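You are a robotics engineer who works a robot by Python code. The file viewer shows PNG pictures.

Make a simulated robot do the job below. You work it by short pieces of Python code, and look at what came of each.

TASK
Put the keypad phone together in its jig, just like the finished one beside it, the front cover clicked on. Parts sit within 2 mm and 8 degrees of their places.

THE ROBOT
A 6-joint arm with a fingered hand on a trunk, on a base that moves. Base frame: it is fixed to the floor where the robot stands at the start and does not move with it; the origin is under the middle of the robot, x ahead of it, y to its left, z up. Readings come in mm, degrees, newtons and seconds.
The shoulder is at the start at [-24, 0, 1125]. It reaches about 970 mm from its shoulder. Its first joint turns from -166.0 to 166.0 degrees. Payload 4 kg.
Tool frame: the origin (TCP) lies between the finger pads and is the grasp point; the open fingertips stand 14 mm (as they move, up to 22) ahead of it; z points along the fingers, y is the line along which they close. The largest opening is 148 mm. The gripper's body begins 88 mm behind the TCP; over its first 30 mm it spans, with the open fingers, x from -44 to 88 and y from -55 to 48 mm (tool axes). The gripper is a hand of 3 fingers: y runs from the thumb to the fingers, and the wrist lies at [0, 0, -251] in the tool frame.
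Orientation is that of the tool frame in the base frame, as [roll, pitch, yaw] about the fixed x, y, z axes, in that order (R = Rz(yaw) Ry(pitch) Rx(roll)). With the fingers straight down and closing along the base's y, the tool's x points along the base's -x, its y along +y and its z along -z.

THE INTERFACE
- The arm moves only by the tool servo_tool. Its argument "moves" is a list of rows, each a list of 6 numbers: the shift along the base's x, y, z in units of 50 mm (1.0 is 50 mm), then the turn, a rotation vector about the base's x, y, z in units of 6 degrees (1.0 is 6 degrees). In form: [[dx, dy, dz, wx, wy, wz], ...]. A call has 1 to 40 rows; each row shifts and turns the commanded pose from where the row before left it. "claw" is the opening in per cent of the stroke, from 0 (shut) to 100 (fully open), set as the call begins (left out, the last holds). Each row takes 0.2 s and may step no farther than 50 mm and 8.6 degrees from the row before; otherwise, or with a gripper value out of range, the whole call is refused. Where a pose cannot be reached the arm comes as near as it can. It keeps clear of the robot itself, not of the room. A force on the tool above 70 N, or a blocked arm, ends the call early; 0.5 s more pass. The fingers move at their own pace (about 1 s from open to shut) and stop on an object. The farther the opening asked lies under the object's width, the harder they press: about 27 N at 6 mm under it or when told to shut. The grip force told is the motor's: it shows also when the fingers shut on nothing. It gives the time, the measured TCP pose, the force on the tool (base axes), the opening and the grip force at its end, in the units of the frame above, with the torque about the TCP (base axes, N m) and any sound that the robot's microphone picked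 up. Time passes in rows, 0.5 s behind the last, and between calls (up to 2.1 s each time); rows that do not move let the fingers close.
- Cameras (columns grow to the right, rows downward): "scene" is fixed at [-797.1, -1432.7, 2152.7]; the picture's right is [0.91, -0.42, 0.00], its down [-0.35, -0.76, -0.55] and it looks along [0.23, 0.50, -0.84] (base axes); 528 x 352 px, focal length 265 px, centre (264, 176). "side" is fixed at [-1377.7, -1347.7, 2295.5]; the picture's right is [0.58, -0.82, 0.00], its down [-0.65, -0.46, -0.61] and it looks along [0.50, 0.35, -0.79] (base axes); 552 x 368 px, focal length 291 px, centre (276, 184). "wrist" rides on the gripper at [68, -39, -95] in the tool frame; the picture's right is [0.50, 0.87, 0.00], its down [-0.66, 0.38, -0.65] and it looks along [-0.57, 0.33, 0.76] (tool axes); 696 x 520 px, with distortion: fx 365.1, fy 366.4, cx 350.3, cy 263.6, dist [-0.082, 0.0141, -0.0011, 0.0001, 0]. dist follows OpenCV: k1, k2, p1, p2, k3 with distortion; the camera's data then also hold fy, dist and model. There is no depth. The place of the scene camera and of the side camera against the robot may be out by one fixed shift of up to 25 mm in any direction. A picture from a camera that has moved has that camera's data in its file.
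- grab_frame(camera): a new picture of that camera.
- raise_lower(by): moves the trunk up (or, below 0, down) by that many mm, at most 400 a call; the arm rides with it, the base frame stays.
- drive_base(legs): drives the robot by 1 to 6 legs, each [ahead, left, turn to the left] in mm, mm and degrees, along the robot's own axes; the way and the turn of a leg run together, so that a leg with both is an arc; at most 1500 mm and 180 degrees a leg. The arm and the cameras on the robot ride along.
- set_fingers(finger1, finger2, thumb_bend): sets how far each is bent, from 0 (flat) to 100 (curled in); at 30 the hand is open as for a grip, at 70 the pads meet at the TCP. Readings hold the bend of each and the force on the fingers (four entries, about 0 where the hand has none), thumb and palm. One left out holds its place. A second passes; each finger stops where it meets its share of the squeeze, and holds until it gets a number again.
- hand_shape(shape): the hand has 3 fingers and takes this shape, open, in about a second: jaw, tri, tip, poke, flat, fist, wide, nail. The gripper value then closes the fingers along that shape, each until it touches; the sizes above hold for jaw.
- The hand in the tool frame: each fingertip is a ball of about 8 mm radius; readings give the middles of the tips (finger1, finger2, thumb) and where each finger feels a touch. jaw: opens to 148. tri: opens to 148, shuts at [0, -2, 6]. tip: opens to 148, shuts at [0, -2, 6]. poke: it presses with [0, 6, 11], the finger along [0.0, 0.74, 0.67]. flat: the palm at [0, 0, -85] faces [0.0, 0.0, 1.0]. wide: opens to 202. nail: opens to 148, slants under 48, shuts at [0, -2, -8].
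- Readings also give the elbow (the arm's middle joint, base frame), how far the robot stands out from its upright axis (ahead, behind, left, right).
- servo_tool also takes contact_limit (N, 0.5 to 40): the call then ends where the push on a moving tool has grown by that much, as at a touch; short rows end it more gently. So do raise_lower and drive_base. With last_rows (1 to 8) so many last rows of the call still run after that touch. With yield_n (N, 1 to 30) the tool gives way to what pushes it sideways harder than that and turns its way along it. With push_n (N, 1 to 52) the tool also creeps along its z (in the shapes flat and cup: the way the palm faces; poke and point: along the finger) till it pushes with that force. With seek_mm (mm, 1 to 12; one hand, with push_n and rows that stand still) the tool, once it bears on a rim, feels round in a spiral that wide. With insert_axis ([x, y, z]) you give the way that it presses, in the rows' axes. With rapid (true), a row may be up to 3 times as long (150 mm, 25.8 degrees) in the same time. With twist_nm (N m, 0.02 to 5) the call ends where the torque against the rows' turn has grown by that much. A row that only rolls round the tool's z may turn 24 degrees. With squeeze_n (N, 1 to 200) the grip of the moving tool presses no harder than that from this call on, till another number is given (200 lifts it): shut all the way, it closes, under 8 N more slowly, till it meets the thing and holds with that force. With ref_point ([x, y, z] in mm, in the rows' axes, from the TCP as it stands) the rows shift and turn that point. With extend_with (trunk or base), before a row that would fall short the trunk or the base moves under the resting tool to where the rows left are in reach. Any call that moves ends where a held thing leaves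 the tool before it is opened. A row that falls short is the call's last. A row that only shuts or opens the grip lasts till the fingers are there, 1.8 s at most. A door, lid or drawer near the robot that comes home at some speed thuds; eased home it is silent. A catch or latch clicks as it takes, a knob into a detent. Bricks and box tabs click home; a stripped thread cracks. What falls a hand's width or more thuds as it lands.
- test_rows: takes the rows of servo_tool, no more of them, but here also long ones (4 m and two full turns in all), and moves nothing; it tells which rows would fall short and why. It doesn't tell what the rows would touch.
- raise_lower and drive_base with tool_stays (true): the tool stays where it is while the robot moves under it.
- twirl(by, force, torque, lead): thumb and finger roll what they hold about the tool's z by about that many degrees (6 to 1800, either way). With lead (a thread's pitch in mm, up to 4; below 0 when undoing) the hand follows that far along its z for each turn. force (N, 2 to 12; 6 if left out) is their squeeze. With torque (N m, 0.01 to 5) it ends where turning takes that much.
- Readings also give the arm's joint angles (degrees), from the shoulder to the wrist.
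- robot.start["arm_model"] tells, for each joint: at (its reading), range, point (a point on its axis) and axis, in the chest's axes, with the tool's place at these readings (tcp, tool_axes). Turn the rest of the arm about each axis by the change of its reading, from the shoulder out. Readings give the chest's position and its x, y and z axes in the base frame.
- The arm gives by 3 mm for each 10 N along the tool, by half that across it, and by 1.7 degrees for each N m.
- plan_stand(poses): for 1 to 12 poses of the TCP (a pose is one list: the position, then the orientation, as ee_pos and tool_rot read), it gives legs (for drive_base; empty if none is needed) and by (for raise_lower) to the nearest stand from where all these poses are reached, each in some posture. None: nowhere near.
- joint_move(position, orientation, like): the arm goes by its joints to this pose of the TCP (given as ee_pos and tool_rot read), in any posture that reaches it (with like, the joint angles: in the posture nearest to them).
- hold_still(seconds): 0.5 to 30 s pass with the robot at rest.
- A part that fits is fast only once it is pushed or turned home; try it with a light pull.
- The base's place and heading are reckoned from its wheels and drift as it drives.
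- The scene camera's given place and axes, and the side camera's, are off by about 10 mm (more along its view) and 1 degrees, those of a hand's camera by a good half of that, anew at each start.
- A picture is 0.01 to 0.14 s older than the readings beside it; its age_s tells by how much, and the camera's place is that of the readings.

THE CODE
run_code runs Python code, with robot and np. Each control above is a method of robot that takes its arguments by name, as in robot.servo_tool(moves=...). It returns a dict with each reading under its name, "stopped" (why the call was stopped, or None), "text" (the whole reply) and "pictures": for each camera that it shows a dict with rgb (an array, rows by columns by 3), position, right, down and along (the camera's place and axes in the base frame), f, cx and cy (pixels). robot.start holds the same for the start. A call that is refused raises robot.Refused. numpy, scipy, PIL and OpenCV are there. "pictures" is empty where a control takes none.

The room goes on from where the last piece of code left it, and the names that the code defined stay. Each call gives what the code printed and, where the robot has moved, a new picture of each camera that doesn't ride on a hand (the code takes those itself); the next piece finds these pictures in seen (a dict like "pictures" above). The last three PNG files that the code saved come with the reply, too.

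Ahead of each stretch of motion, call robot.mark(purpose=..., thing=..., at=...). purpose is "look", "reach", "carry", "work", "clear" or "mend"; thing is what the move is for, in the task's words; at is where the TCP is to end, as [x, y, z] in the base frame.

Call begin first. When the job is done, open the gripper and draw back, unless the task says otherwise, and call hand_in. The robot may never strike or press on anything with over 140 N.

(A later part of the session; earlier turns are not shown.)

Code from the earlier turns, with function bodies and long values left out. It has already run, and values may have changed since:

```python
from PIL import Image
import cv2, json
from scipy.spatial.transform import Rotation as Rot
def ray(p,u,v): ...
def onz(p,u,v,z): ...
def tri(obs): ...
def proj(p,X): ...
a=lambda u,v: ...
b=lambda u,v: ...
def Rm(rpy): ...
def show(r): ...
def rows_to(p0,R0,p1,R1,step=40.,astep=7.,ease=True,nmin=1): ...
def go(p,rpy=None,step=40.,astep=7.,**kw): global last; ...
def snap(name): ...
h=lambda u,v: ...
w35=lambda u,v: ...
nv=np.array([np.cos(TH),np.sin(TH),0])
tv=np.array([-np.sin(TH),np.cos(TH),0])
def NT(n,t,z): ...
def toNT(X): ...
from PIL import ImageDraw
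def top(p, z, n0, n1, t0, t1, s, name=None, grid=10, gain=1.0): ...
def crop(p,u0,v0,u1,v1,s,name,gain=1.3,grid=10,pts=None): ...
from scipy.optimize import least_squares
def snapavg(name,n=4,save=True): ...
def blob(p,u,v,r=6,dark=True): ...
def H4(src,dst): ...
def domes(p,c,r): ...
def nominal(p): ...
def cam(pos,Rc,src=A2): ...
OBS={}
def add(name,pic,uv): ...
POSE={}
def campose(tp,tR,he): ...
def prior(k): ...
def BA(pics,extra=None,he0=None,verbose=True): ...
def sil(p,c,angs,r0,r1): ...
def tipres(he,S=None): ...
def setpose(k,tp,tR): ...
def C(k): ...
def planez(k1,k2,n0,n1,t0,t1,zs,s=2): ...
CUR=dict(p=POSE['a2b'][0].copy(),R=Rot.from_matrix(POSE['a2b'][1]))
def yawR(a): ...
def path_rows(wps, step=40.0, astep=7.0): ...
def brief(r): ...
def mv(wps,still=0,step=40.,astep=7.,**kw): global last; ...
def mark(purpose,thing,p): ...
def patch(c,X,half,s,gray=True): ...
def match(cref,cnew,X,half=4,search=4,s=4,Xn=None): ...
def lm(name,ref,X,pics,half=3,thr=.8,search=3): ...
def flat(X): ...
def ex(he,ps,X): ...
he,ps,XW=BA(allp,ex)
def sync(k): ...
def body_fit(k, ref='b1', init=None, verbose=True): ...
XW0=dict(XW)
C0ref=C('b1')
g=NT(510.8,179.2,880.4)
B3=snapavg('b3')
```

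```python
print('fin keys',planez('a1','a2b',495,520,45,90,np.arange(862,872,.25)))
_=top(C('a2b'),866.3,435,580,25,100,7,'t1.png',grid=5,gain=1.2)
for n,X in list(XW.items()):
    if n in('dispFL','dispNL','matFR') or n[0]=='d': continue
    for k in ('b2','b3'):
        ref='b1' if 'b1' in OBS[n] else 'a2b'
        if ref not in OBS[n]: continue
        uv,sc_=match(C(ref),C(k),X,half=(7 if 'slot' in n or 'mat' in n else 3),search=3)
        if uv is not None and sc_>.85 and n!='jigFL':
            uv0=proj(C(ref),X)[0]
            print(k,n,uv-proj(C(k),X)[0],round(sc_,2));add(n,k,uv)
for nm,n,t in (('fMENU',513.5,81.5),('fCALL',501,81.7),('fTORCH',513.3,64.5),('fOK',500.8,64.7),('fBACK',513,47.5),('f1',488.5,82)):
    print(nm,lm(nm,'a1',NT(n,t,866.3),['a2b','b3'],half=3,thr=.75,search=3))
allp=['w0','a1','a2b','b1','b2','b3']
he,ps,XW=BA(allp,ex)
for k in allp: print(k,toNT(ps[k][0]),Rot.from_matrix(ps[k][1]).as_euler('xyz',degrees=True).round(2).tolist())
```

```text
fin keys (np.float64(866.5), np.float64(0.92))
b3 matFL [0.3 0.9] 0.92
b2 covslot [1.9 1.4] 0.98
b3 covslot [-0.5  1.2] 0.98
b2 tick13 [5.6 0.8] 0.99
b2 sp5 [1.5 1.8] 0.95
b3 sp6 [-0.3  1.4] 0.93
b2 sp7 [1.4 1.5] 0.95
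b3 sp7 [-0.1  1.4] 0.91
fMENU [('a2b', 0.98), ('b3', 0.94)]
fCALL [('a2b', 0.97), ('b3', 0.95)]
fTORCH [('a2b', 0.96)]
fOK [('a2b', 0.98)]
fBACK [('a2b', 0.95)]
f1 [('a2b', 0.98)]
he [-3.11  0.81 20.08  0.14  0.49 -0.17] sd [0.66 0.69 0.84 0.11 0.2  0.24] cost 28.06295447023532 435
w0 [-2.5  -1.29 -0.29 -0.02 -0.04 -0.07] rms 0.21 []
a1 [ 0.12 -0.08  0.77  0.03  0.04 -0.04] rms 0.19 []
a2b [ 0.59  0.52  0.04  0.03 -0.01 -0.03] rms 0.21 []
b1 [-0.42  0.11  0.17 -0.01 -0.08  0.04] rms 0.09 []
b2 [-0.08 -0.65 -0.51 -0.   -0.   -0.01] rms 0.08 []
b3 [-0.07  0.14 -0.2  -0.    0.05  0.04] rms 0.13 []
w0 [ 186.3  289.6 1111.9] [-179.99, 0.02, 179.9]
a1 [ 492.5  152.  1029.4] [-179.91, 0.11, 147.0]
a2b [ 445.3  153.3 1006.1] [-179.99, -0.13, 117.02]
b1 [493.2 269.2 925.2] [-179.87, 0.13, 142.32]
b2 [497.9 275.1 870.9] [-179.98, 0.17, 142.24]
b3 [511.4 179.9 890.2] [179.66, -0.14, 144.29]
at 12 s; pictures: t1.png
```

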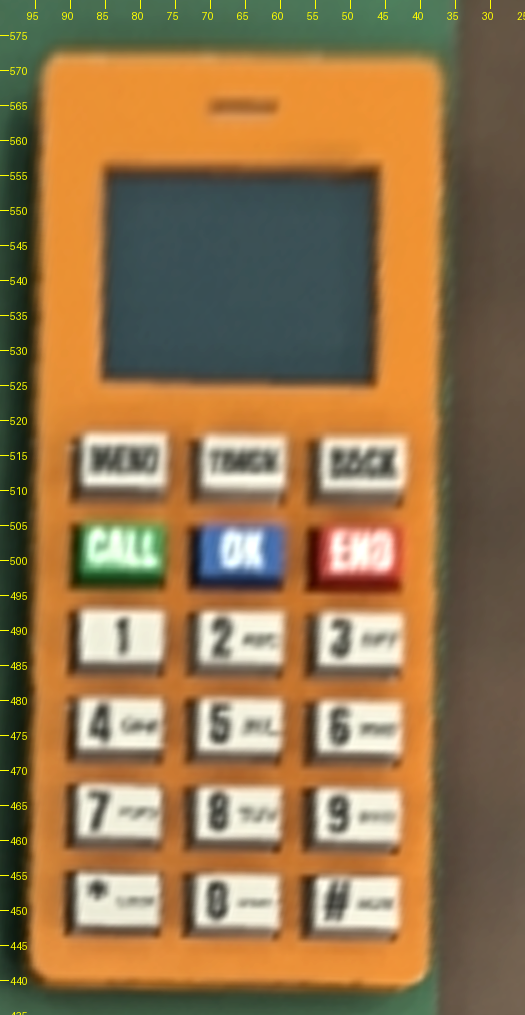

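```python
HE=he.copy();POSE.update(ps)
Bnt=np.stack([nv,tv,[0,0,1]],1)
def frame(n,t,z,a,rn=0,rt_=0):
    return NT(n,t,z),Bnt@Rot.from_euler('zxy',[a,rn,rt_],degrees=True).as_matrix()
def fdesc(F):
    return np.r_[toNT(F[0]),Rot.from_matrix(Bnt.T@F[1]).as_euler('zxy',degrees=True)].round(2).tolist()
DOME={(i,j):np.array([7.3-12.5*i,17.0*(1-j),0]) for i in range(6) for j in range(3)}
def dome_obs(c,F,keys=None):
    out={}
    for k,x in DOME.items():
        if keys is not None and k not in keys: continue
        X=F[0]+F[1]@x
        b_,ok=patch(c,X,5.5,6)
        if not patch(c,X,3.5,2)[1]: continue
        g=np.arange(-21,22)/6;rr=np.hypot(*np.meshgrid(g,g));tp=np.clip((rr-2.45)*4+.5,0,1).astype(np.float32)
        r=cv2.matchTemplate(b_.mean(2).astype(np.float32),tp,cv2.TM_CCOEFF_NORMED);j,i=np.unravel_index(r.argmax(),r.shape)
        if min(i,j)==0 or max(i,j)==r.shape[0]-1 or r.max()<.8: continue
        di=.5*(r[j,i-1]-r[j,i+1])/(r[j,i-1]-2*r[j,i]+r[j,i+1]);dj=.5*(r[j-1,i]-r[j+1,i])/(r[j-1,i]-2*r[j,i]+r[j+1,i]);m=(r.shape[0]-1)/2
        out[k]=proj(c,X+np.array([(i+di-m)/6,(j+dj-m)/6,0]))[0]
    return out
def body_pose(c,F):
    for it in range(2):
        o=dome_obs(c,F);x_=np.array([DOME[k] for k in o]);uv=np.array(list(o.values()))
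        mk=lambda x:(F[0]+x[:3],Rot.from_rotvec(x[3:],degrees=True).as_matrix()@F[1])
        s=least_squares(lambda x:(proj(c,mk(x)[0]+x_@mk(x)[1].T)-uv).ravel(),np.zeros(6),loss='soft_l1',f_scale=.4)
        F=mk(s.x)
    print(len(o),'domes rms',np.sqrt((s.fun**2).mean()).round(2),fdesc(F));return F
F1=body_pose(C('b1'),frame(494.9,259.9,868.3,-4.95))
F2=body_pose(C('b2'),frame(495.5,260.5,869.5,-3.5))
F3=body_pose(C('b3'),frame(510,164,889,-1.2))
_=top(C('a2b'),868.3,425,570,220,300,7,'t1.png',grid=5,gain=1.6)
crop(B3,440,0,600,120,8,'c1.png',gain=1.8)
```

```text
17 domes rms 0.06 [494.82, 260.04, 868.69, -4.98, -0.14, 0.05]
15 domes rms 0.07 [495.75, 260.46, 869.45, -3.59, 1.35, 0.08]
16 domes rms 0.09 [509.99, 163.35, 888.34, -2.26, 1.98, 0.88]
at 12 s; pictures: t1.png, c1.png
```

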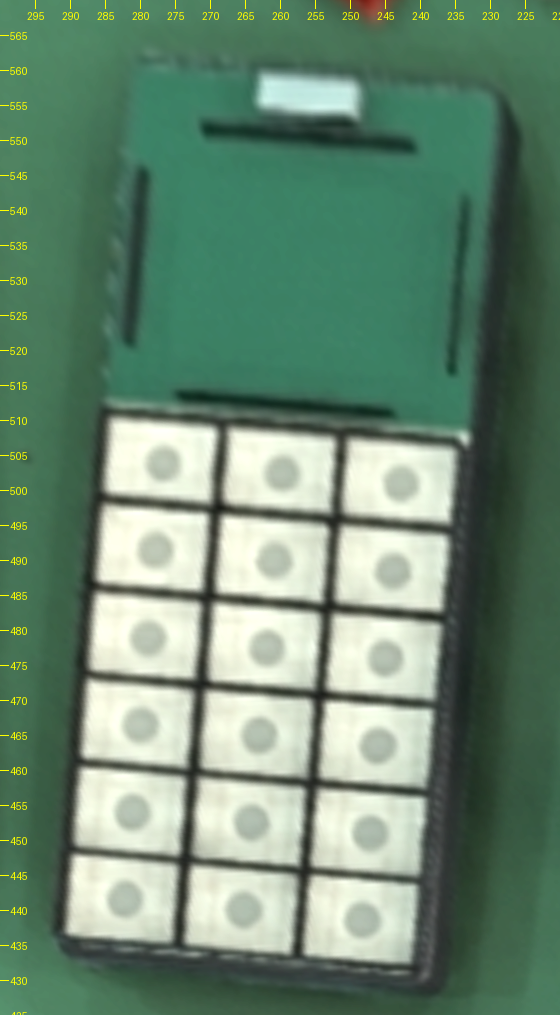

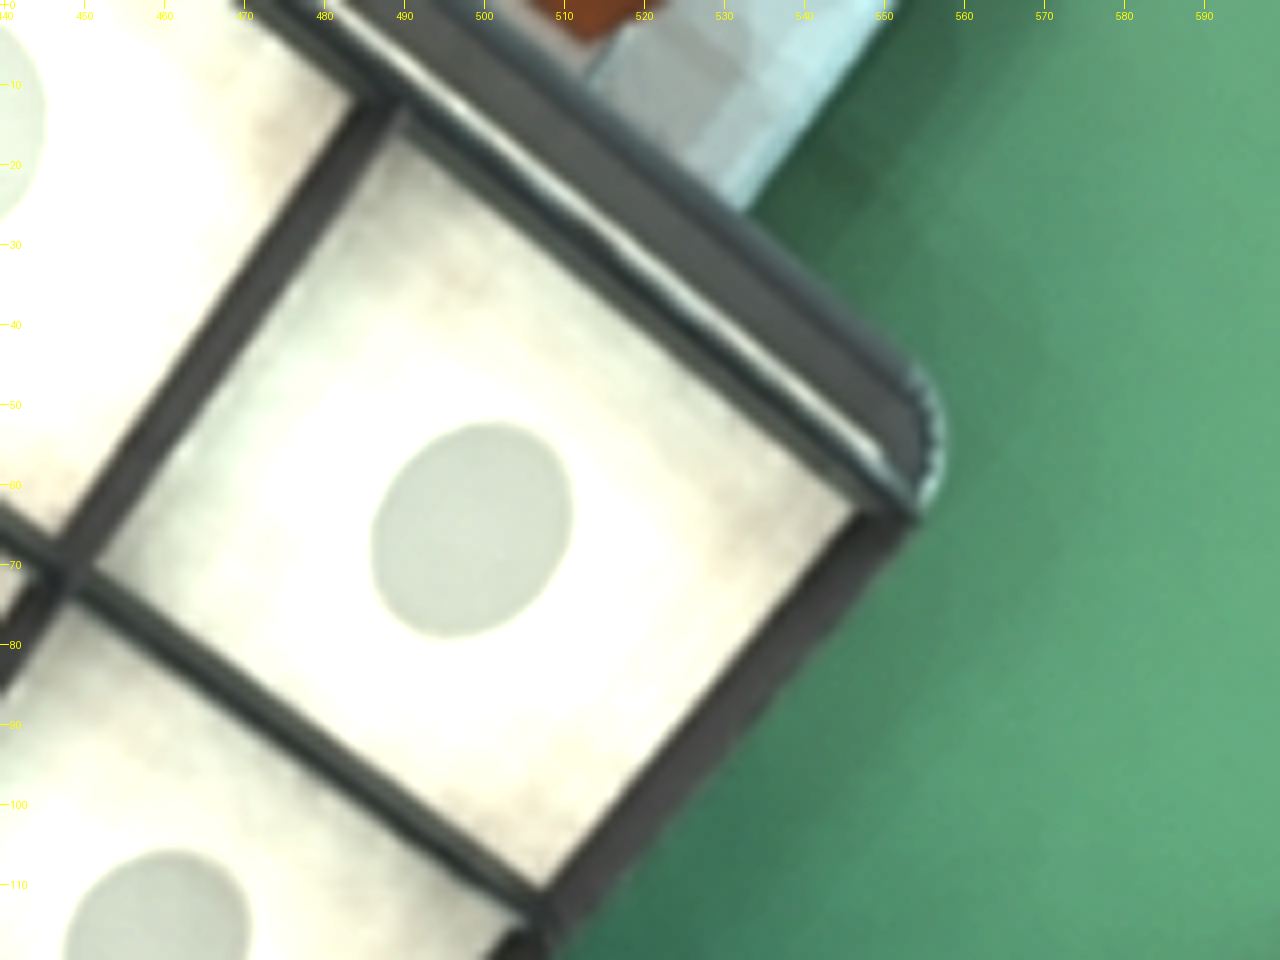

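```python
def tool_for(Fc,Ft,k):
    Rd=Ft[1]@Fc[1].T;tp,tR=POSE[k]
    return Ft[0]+Rd@(tp-Fc[0]),Rot.from_matrix(Rd@tR)
def syncR(k): CUR['p']=POSE[k][0].copy();CUR['R']=Rot.from_matrix(POSE[k][1])
syncR('b3')
p1,R1=tool_for(F3,frame(508.8,164.5,886,-1.07),'b3')
p2=p1+[0,0,-9.5]
mark('carry','phone body',p2+[0,0,2])
mv([(p1,R1,1.5),(p2,R1,1.5)],contact_limit=4)
B4=snapavg('b4');POSE['b4']=prior('b4');print(toNT(POSE['b4'][0]),toNT(p2))
def locate(k,verbose=True,skip=()):
    pr=prior(k);POSE[k]=pr;obs=[]
    for n,X in XW.items():
        if n[0]=='d' or n.startswith('jig') or n in skip: continue
        best=None;c=C(k);dv=X-c['position'];dv/=np.linalg.norm(dv)
        refs=[r for r in OBS[n] if r in POSE and r!='w0' and r!=k]
        if not refs: continue
        def cost(r):
            d=X-C(r)['position'];return np.linalg.norm(d)*(1+np.linalg.norm(d/np.linalg.norm(d)-dv))
        ref=min(refs,key=cost)
        Xr=onz(C(ref),*OBS[n][ref],X[2])
        uv,sc_=match(C(ref),c,Xr,half=(7 if 'slot' in n or 'mat' in n else 3),search=3)
        if uv is not None and sc_>.85: obs.append((n,X,uv))
    mk=lambda x:(pr[0]+x[:3],Rot.from_rotvec(x[3:],degrees=True).as_matrix()@pr[1])
    def f(x):
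        c=campose(*mk(x),HE)
        return np.r_[x/np.array([.8,.8,.8,.08,.08,.08]),((proj(c,[o[1] for o in obs])-np.array([o[2] for o in obs]))/.3).ravel()]
    if obs:
        s=least_squares(f,np.zeros(6),loss='soft_l1',f_scale=2);POSE[k]=mk(s.x)
        sd=np.sqrt(np.diag(np.linalg.inv(s.jac.T@s.jac)))
        if verbose:
          with np.printoptions(precision=2): print('loc',k,toNT(POSE[k][0]),'d',s.x,'sd',sd[:3],{o[0]:round(float(e),1) for o,e in zip(obs,np.linalg.norm(s.fun[6:].reshape(-1,2),axis=1)*.3)})
    return obs
locate('b4')
F4=body_pose(C('b4'),frame(508.8,164.5,879,-1.07))
```

```text
t 15.1 stop stopped in row 12: the force on the tool changed by as much as was asked; the commanded pose now lies on the row's line, as far along as the tool got ee [508.6 180.3 881.9] [-178.4, 0.8, 145.8] F [0.2, 0.7, -0.2] gap 63.7 gf 14.2 bend [60.0, 59.0, 48.0] ff [10.5, 9.2, 0.0, 0.0, 19.5, 0.0] tips [[21.8, 16.3, 4.0], [-25.0, 15.4, 3.6], [-0.1, -47.8, 5.6]] {'touch': [[22.8, 9.8, 3.7], [-24.7, 10.9, 5.2], [0.2, -43.3, 6.3]], 'stopped in row 12': "the force on the tool changed by as much as was asked; the commanded pose now lies on the row's line, as far along as the tool got"}
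[509.3 181.  881.7] [509.8 181.1 877.8]
loc b4 [509.77 181.23 882.11] d [ 0.5  -0.09  0.43  0.01 -0.03  0.01] sd [0.08 0.18 0.16] {'covslot': 0.1, 'sp6': 0.1, 'sp7': 0.2, 'fMENU': 0.1}
16 domes rms 0.1 [508.78, 164.6, 880.8, -0.92, -0.19, -0.05]
at 15 s; pictures: scene, side, b4.png
```

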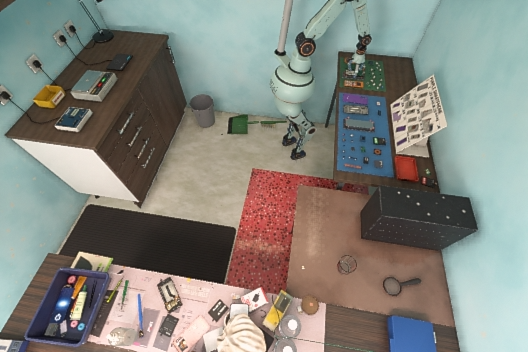

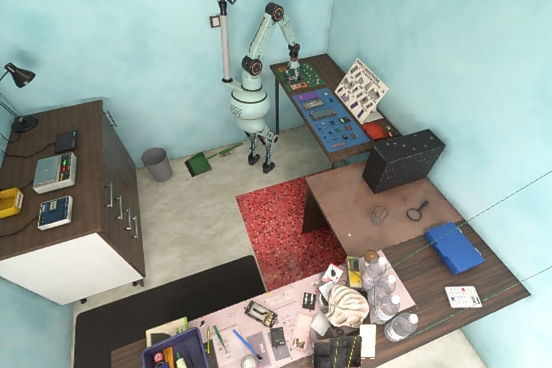

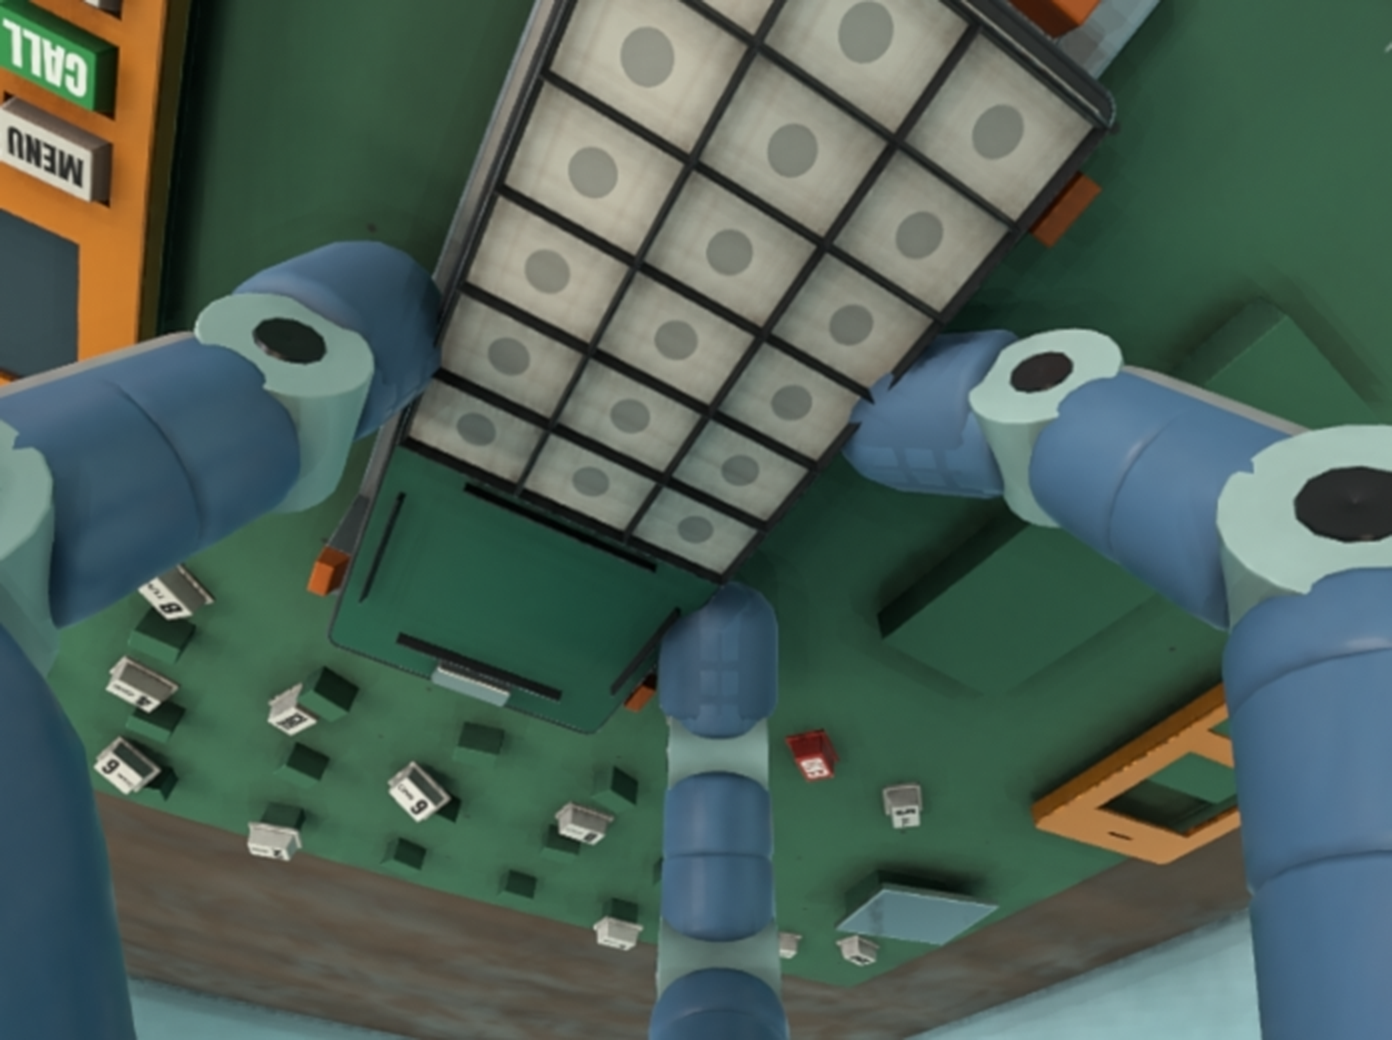

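```python
syncR('b4')
mark('clear','phone body',CUR['p']+[0,0,40])
mv([(CUR['p']+[0,0,-.7],CUR['R'])],still=1)
mv([],still=3,claw=64)
B5=snapavg('b5',save=False);locate('b5');F5=body_pose(C('b5'),frame(508.8,164.5,880,-1.07))
mv([(CUR['p']+[0,0,45],yawR(0),18)])
B6=snapavg('b6');locate('b6');F6=body_pose(C('b6'),F5)
```

```text
t 15.6 stop None ee [508.6 180.3 881.6] [-178.4, 0.8, 145.8] F [0.2, 0.7, 3.3] gap 63.7 gf 14.3 bend [60.0, 59.0, 48.0] ff [10.5, 9.2, 0.0, 0.0, 19.5, 0.1] tips [[21.8, 16.3, 4.0], [-25.0, 15.4, 3.6], [-0.1, -47.8, 5.6]] {'touch': [[21.8, 9.8, 4.2], [-24.9, 10.2, 4.9], [-0.4, -42.8, 5.9]]}
t 17.1 stop None ee [508.7 180.8 881. ] [-178.4, 0.7, 145.7] F [0.4, 0.1, 0.2] gap 96.1 gf 0.1 bend [45.0, 45.0, 44.0] ff [0.1, 0.1, 0.0, 0.0, 0.1, 0.1] tips [[48.2, 28.0, 5.9], [-46.6, 27.9, 5.9], [0.1, -54.7, 4.8]] {'mean force': [0.1, -0.03, 0.84]}
loc b5 [509.88 181.25 880.8 ] d [ 0.04  0.14 -0.51  0.   -0.02 -0.02] sd [0.23 0.24 0.21] {'matFL': 0.2, 'covslot': 0.1, 'sp6': 0.1, 'sp7': 0.0}
16 domes rms 0.09 [508.89, 164.3, 880.43, -0.96, -0.17, -0.21]
t 18.3 stop None ee [510.2 179.  927.3] [-179.7, 0.3, 147.1] F [-0.9, 0.7, -0.5] gap 96.1 gf 0.1 bend [45.0, 45.0, 44.0] ff [0.0, 0.0, 0.0, 0.1, 0.1, 0.0] tips [[48.2, 28.0, 5.9], [-46.6, 27.9, 5.9], [0.1, -54.7, 4.8]] {}
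loc b6 [511.33 180.92 928.14] d [ 0.19  0.77  0.82  0.01 -0.04 -0.09] sd [0.07 0.12 0.09] {'matFL': 0.1, 'covslot': 0.2, 'speck1': 0.5, 'speck2': 0.2, 'speck3': 0.2, 'tick10': 0.0, 'tick11': 0.2, 'sp5': 0.1, 'sp6': 0.1, 'sp7': 0.3, 'fMENU': 0.1}
15 domes rms 0.05 [508.74, 164.34, 880.8, -0.95, -0.38, -0.09]
at 18 s; pictures: scene, side, b6.png
```

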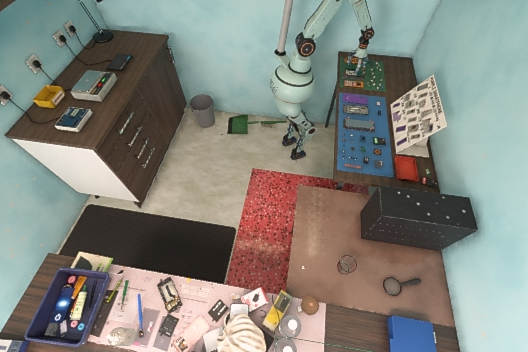

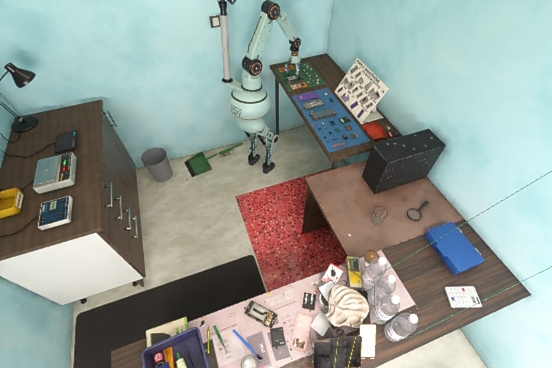

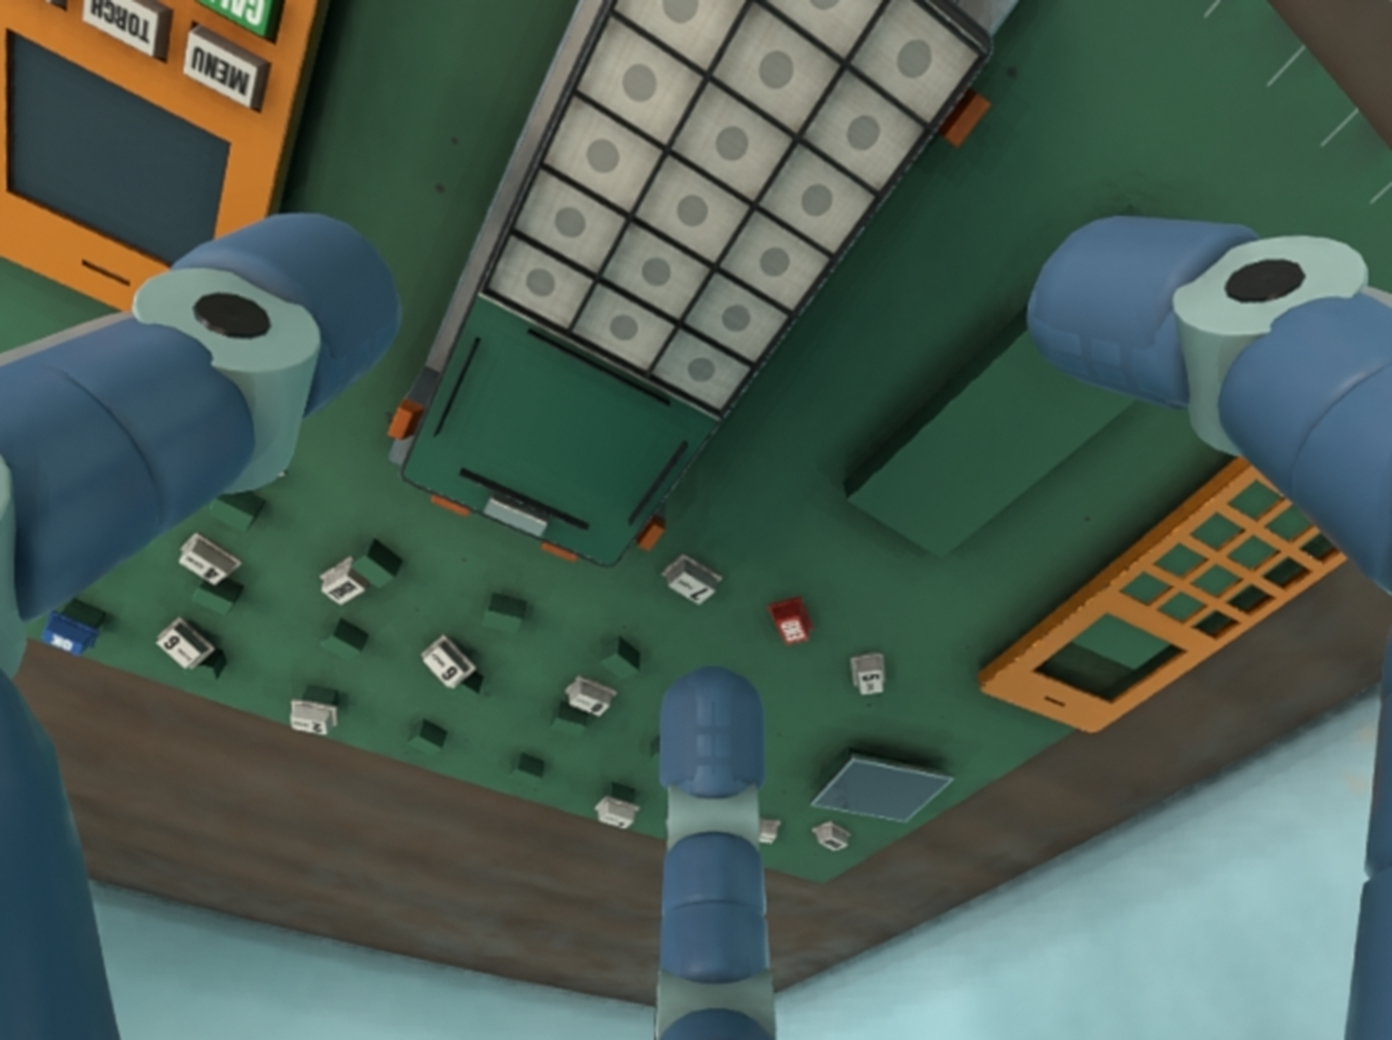

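```python
FB=frame(508.8,164.3,880.6,-0.95)
for k1,k2 in (('a1','b6'),('a2b','b6'),('a1','a2b')): print('disp',planez(k1,k2,622,668,310,366,np.arange(858,868,.25)))
ims=[top(C(k),863,610,680,300,375,7,gain=1.6) for k in ('a1','a2b','b6')]
top(C('a1'),863,610,680,300,375,10,'t1.png',grid=5,gain=1.6)
def topF(c,F,u0,u1,v0,v1,s,name=None,gain=1.5,z=0,grid=5):
    us=u1-(np.arange(int((u1-u0)*s))+.5)/s; vs=v1-(np.arange(int((v1-v0)*s))+.5)/s
    U,V=np.meshgrid(us,vs,indexing='ij');X=F[0]+np.stack([U,V,np.full_like(U,z)],-1)@F[1].T
    uv=proj(c,X.reshape(-1,3)).reshape(U.shape+(2,)).astype(np.float32)
    im=np.clip(cv2.remap(c['rgb'],uv[...,0],uv[...,1],cv2.INTER_CUBIC)*gain,0,255).astype(np.uint8)
    I=Image.fromarray(im);d=ImageDraw.Draw(I)
    if grid:
        for n in np.arange(np.ceil(u0/grid)*grid,u1,grid):
            y=(u1-n)*s;d.line([0,y,8,y],fill='yellow');d.text((10,y-5),'%g'%n,fill='yellow')
        for t in np.arange(np.ceil(v0/grid)*grid,v1,grid):
            x=(v1-t)*s;d.line([x,0,x,8],fill='yellow');d.text((x-8,10),'%g'%t,fill='yellow')
    if name: I.save(name)
    return I
topF(C('b6'),F6,-5,70,-35,35,13,'t2.png',gain=2)
topF(C('a2b'),F1,-5,70,-35,35,13,'t3.png',gain=1.6)
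```

```text
disp (np.float64(862.2), np.float64(0.9))
disp (np.float64(863.0), np.float64(0.9))
disp (np.float64(861.5), np.float64(0.85))
at 18 s; pictures: t1.png, t2.png, t3.png
```

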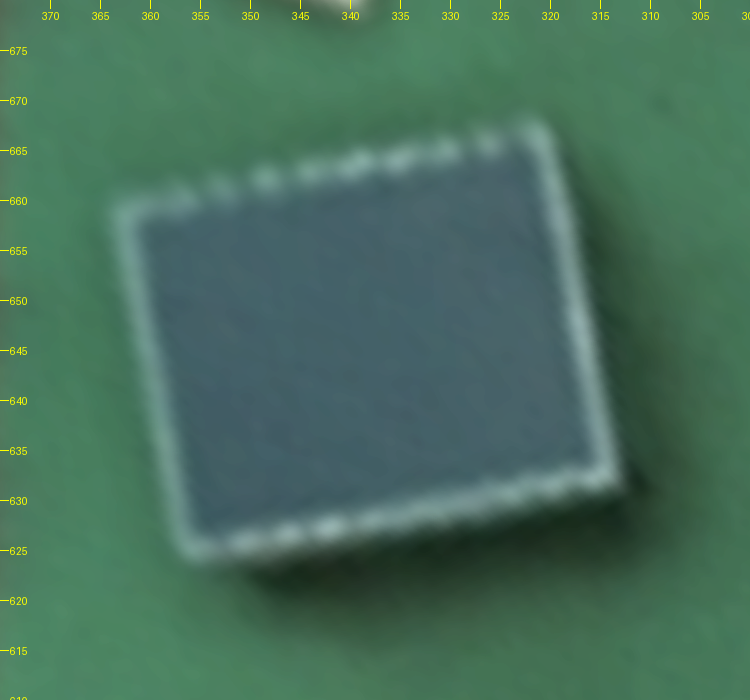

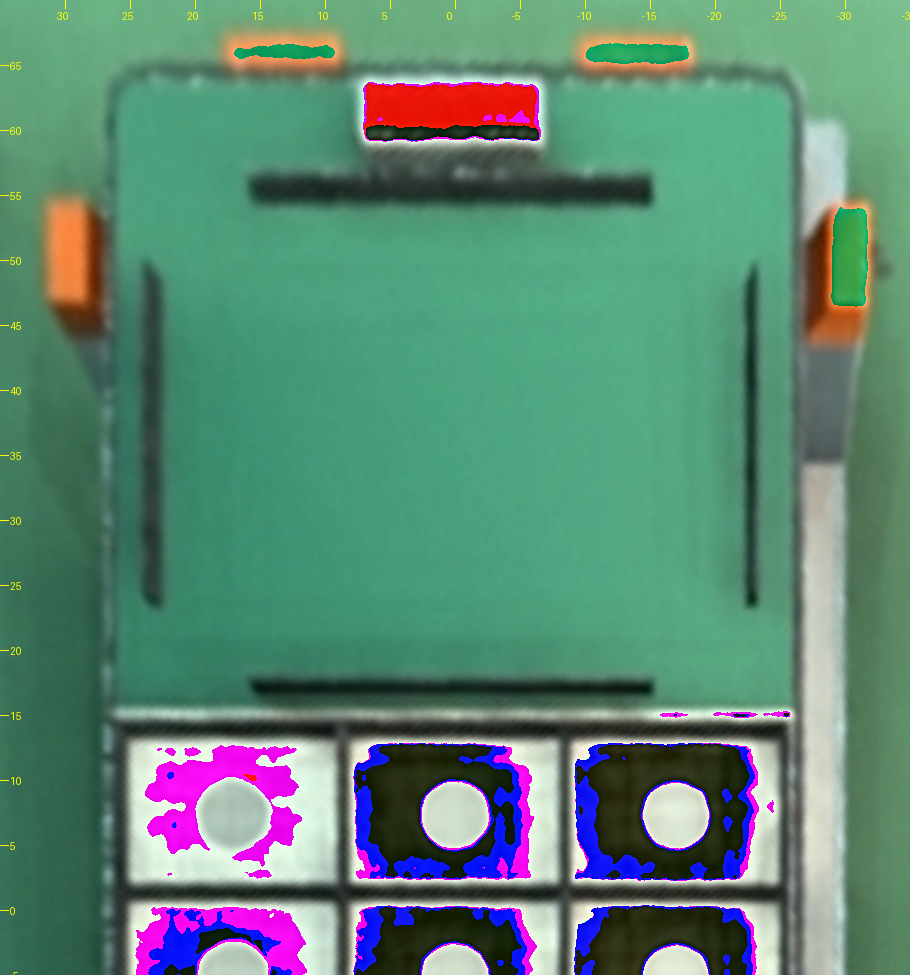

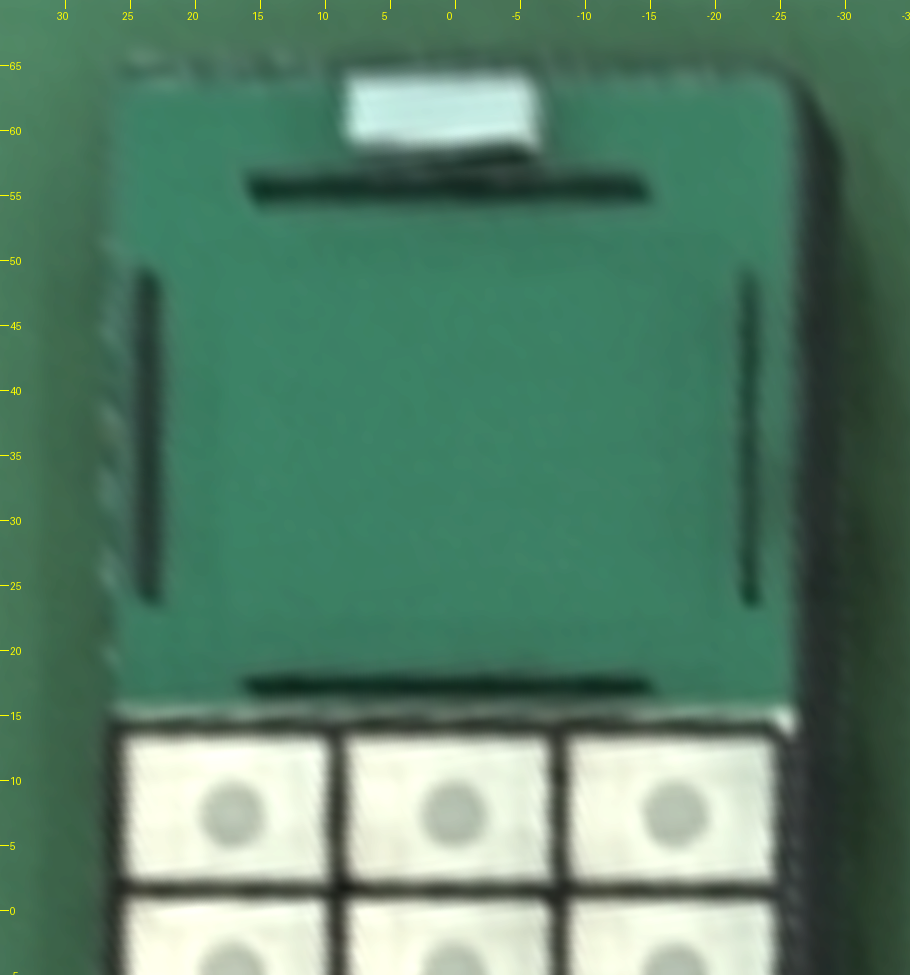

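```python
syncR('b6')
g=NT(645.7,338.4,866)
mark('reach','display',g)
last=robot.hand_shape(shape='nail');brief(last)
mv([(NT(645.7,338.4,900),yawR(10.3))],claw=31)
D1=snapavg('d1');locate('d1')
```

```text
t 19.2 stop None ee [510.2 179.2 927. ] [-179.7, 0.3, 147.1] F [0.8, -0.2, -0.5] gap 142.5 gf 0.1 bend [30.0, 30.0, 32.0] ff [0.0, 0.0, 0.0, 0.0, 0.0, 0.0] tips [[69.6, 41.3, 6.5], [-71.1, 40.4, 5.8], [-0.1, -80.9, 6.1]] {}
t 21.2 stop None ee [643.  338.1 898.7] [179.9, 0.1, 157.4] F [-0.5, -0.1, -0.3] gap 50.0 gf 1.3 bend [63.0, 63.0, 49.0] ff [0.1, 0.1, 0.0, 0.1, 0.0, 0.1] tips [[25.6, 15.0, -9.7], [-25.7, 15.3, -10.3], [-0.2, -31.9, -3.7]] {}
loc d1 [643.12 339.4  899.22] d [-0.35  1.    0.25 -0.03 -0.11  0.02] sd [0.09 0.12 0.2 ] {'matFL': 0.4, 'covslot': 0.5, 'sp5': 0.5}
at 21 s; pictures: scene, side, d1.png
```

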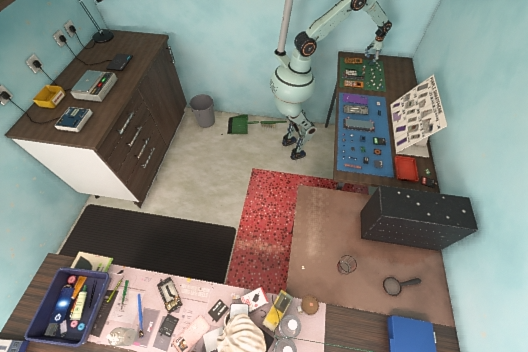

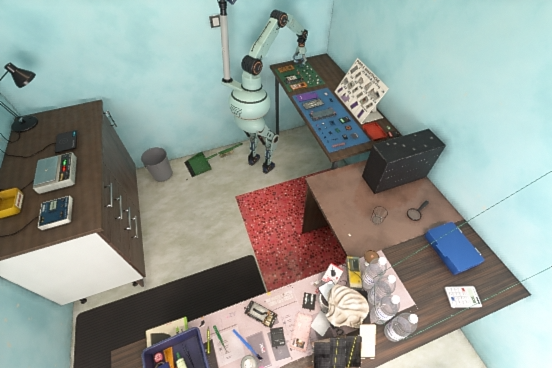

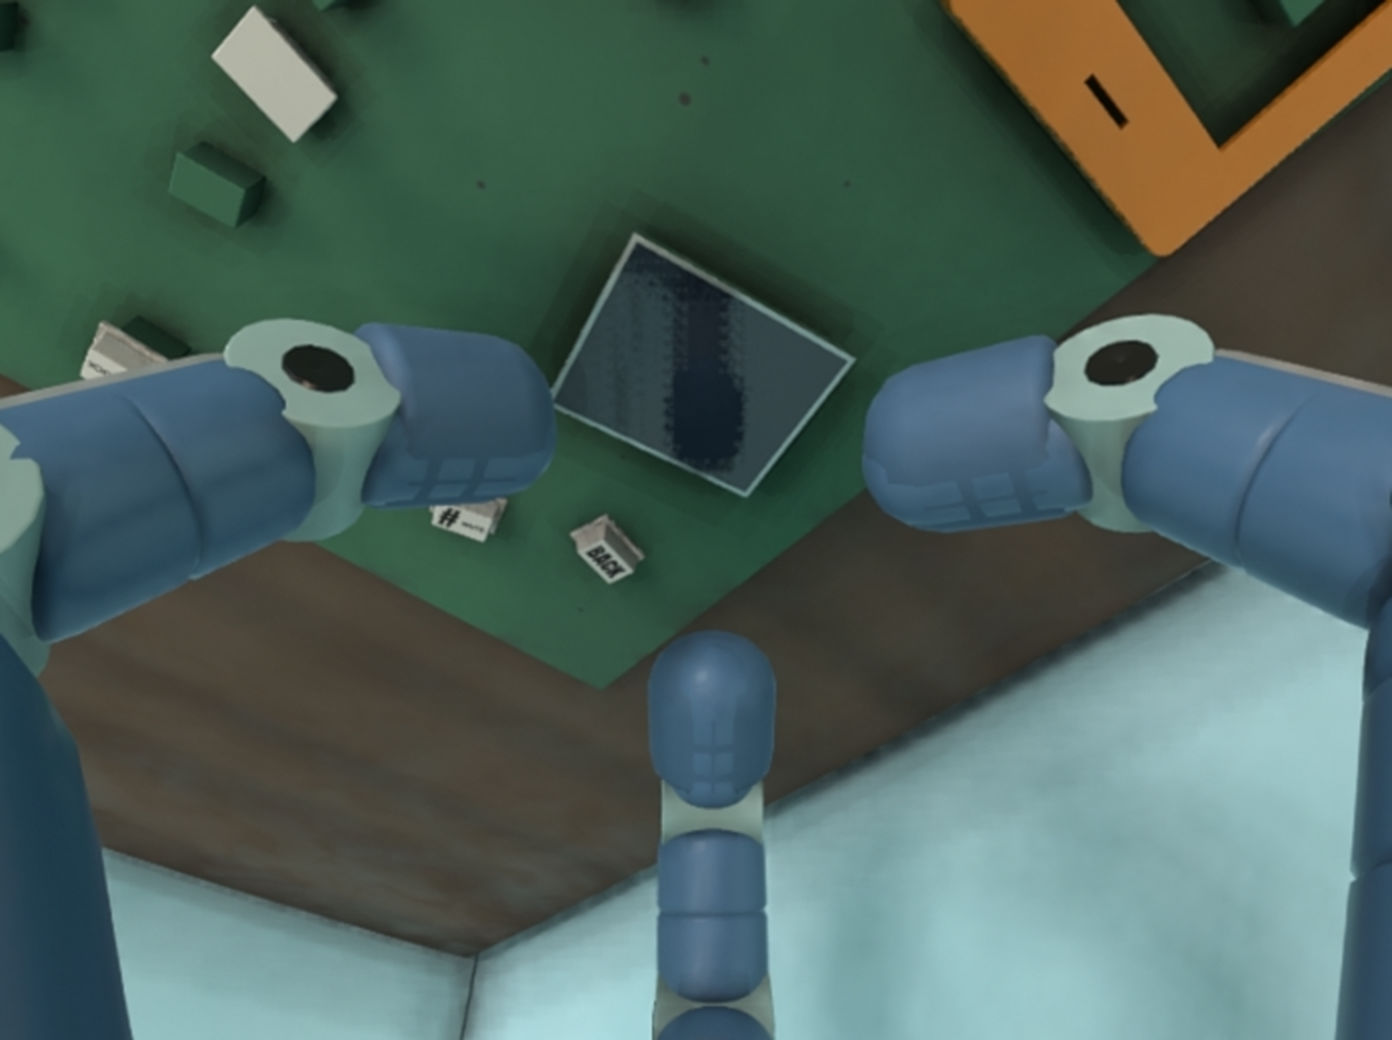

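```python
last=robot.hold_still(seconds=0.5);brief(last)
D1=snapavg('d1',save=False);locate('d1')
def tipcircles(tips,r=8):
    ct=campose(np.zeros(3),np.eye(3),HE);pts=[]
    for c in np.array(tips):
        d=c-ct['position'];d/=np.linalg.norm(d);e1=np.cross(d,[0,0,1]);e1/=np.linalg.norm(e1);e2=np.cross(d,e1)
        pts+=list(proj(ct,[c+r*(np.cos(a_)*e1+np.sin(a_)*e2) for a_ in np.linspace(0,2*np.pi,24)]+[c]))
    return pts
crop(D1,100,100,620,420,2.8,'c1.png',grid=20,gain=1.6,pts=tipcircles(last['fingertips']))
print('disp',planez('d1','b6',622,668,310,366,np.arange(858,868,.25)),planez('d1','a1',622,668,310,366,np.arange(858,868,.25)))
_=top(C('d1'),862.7,610,680,300,375,10,'t1.png',grid=5,gain=1.6)
```

```text
t 21.7 stop None ee [643.  338.1 898.6] [179.9, 0.1, 157.4] F [0.1, 0.5, -0.3] gap 47.0 gf 0.0 bend [62.0, 62.0, 50.0] ff [0.0, 0.0, 0.0, 0.1, 0.0, 0.0] tips [[25.6, 15.8, -8.9], [-25.7, 15.3, -10.3], [0.3, -31.9, -6.5]] {'mean force': [0.08, 0.02, -0.03]}
loc d1 [643.08 339.39 899.1 ] d [-0.43  0.91  0.23 -0.02 -0.06  0.01] sd [0.09 0.11 0.18] {'matFL': 0.3, 'covslot': 0.5, 'sp5': 0.5}
disp (np.float64(863.0), np.float64(0.68)) (np.float64(863.5), np.float64(0.64))
at 22 s; pictures: scene, side, c1.png, t1.png
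```

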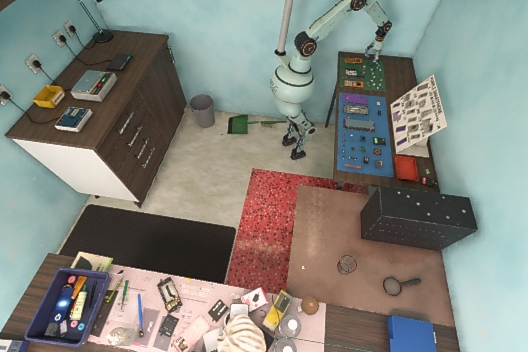

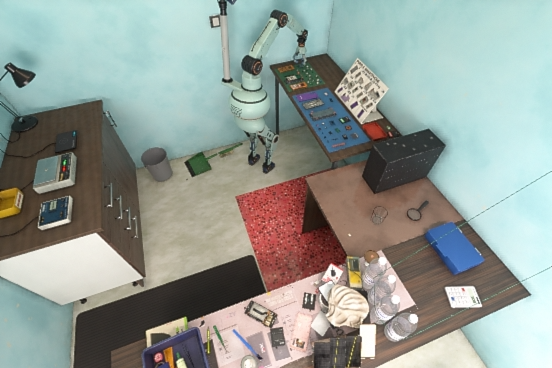

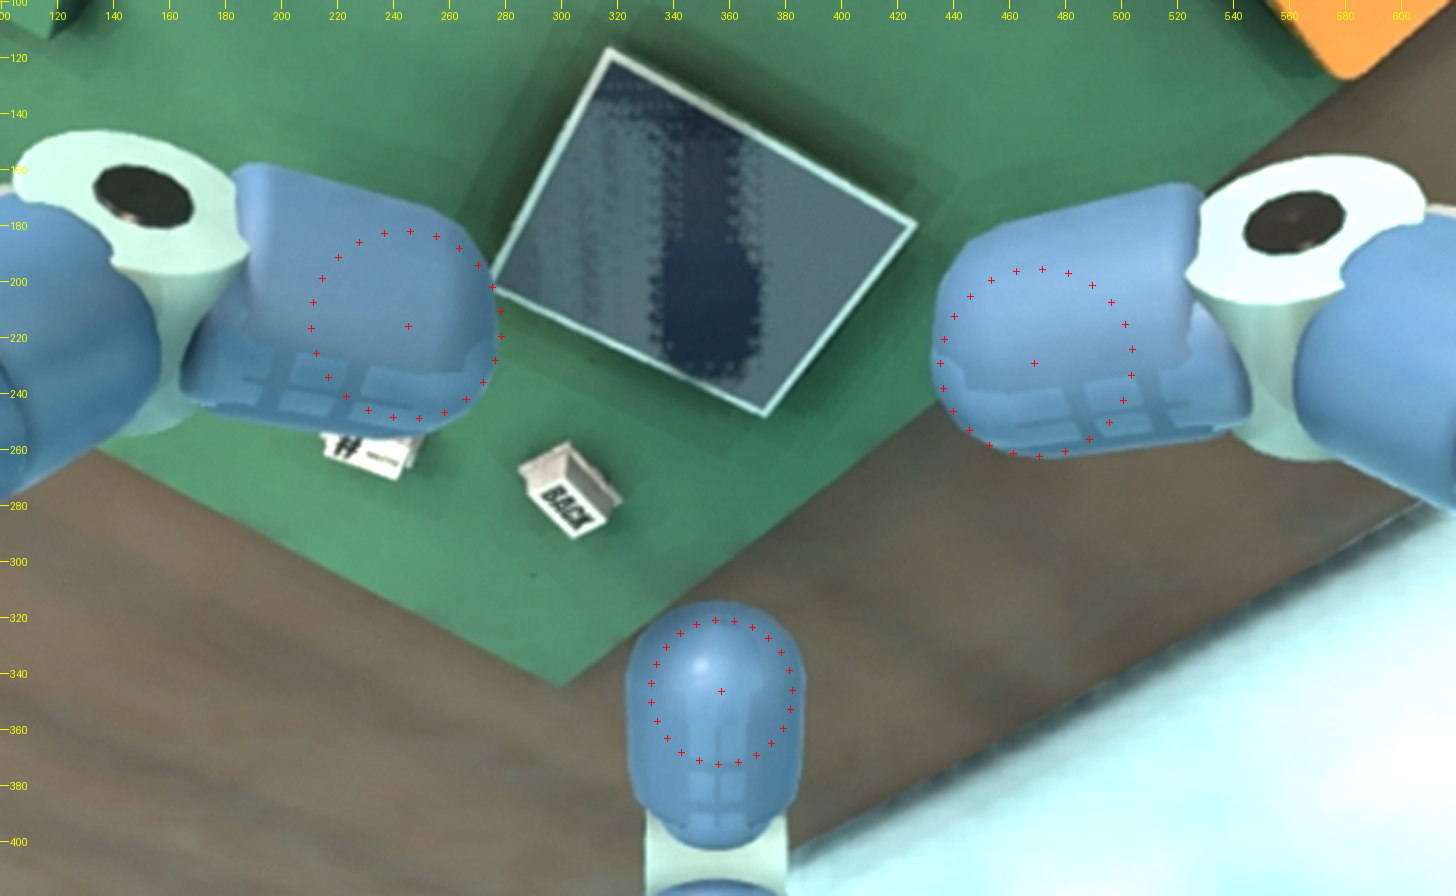

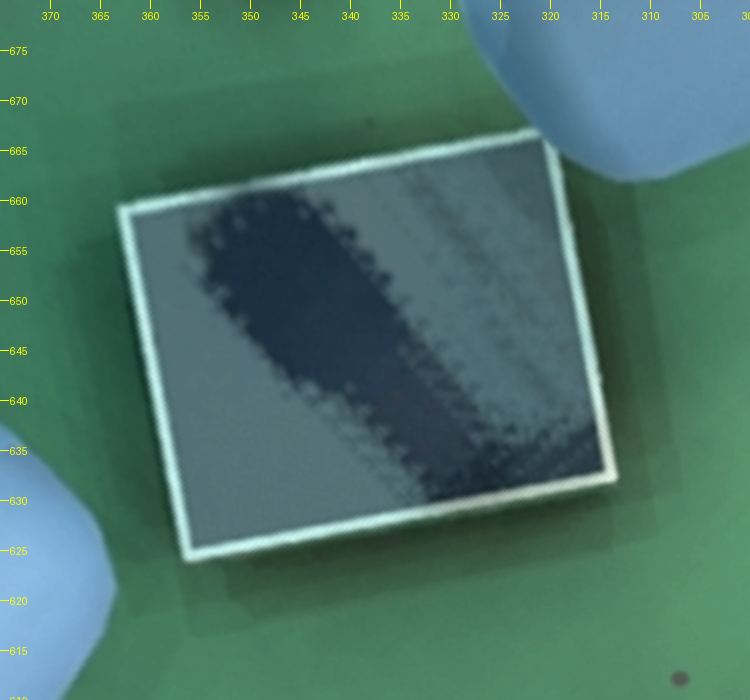

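```python
syncR('d1')
mv([(NT(645.6,338.2,868),yawR(10.3),12)],still=1,claw=35)
D2=snapavg('d2',save=False);locate('d2')
crop(D2,100,100,620,420,2.8,'c1.png',grid=20,gain=1.6,pts=tipcircles(last['fingertips']))
_=top(C('d2'),862.9,610,680,300,375,10,'t1.png',grid=5,gain=1.6)
```

```text
t 23.0 stop None ee [644.7 336.4 865.9] [179.9, 0.1, 157.4] F [0.6, 0.2, 0.5] gap 50.6 gf 0.0 bend [59.0, 59.0, 43.0] ff [0.0, 0.0, 0.0, 0.0, 0.0, 0.2] tips [[28.9, 17.7, -5.8], [-29.0, 16.9, -6.0], [-0.3, -34.0, -5.9]] {}
loc d2 [645.66 336.46 866.17] d [-0.47 -0.15  1.14 -0.02 -0.08  0.08] sd [0.08 0.16 0.19] {'matFL': 0.3, 'covslot': 0.1}
at 23 s; pictures: scene, side, c1.png, t1.png
```

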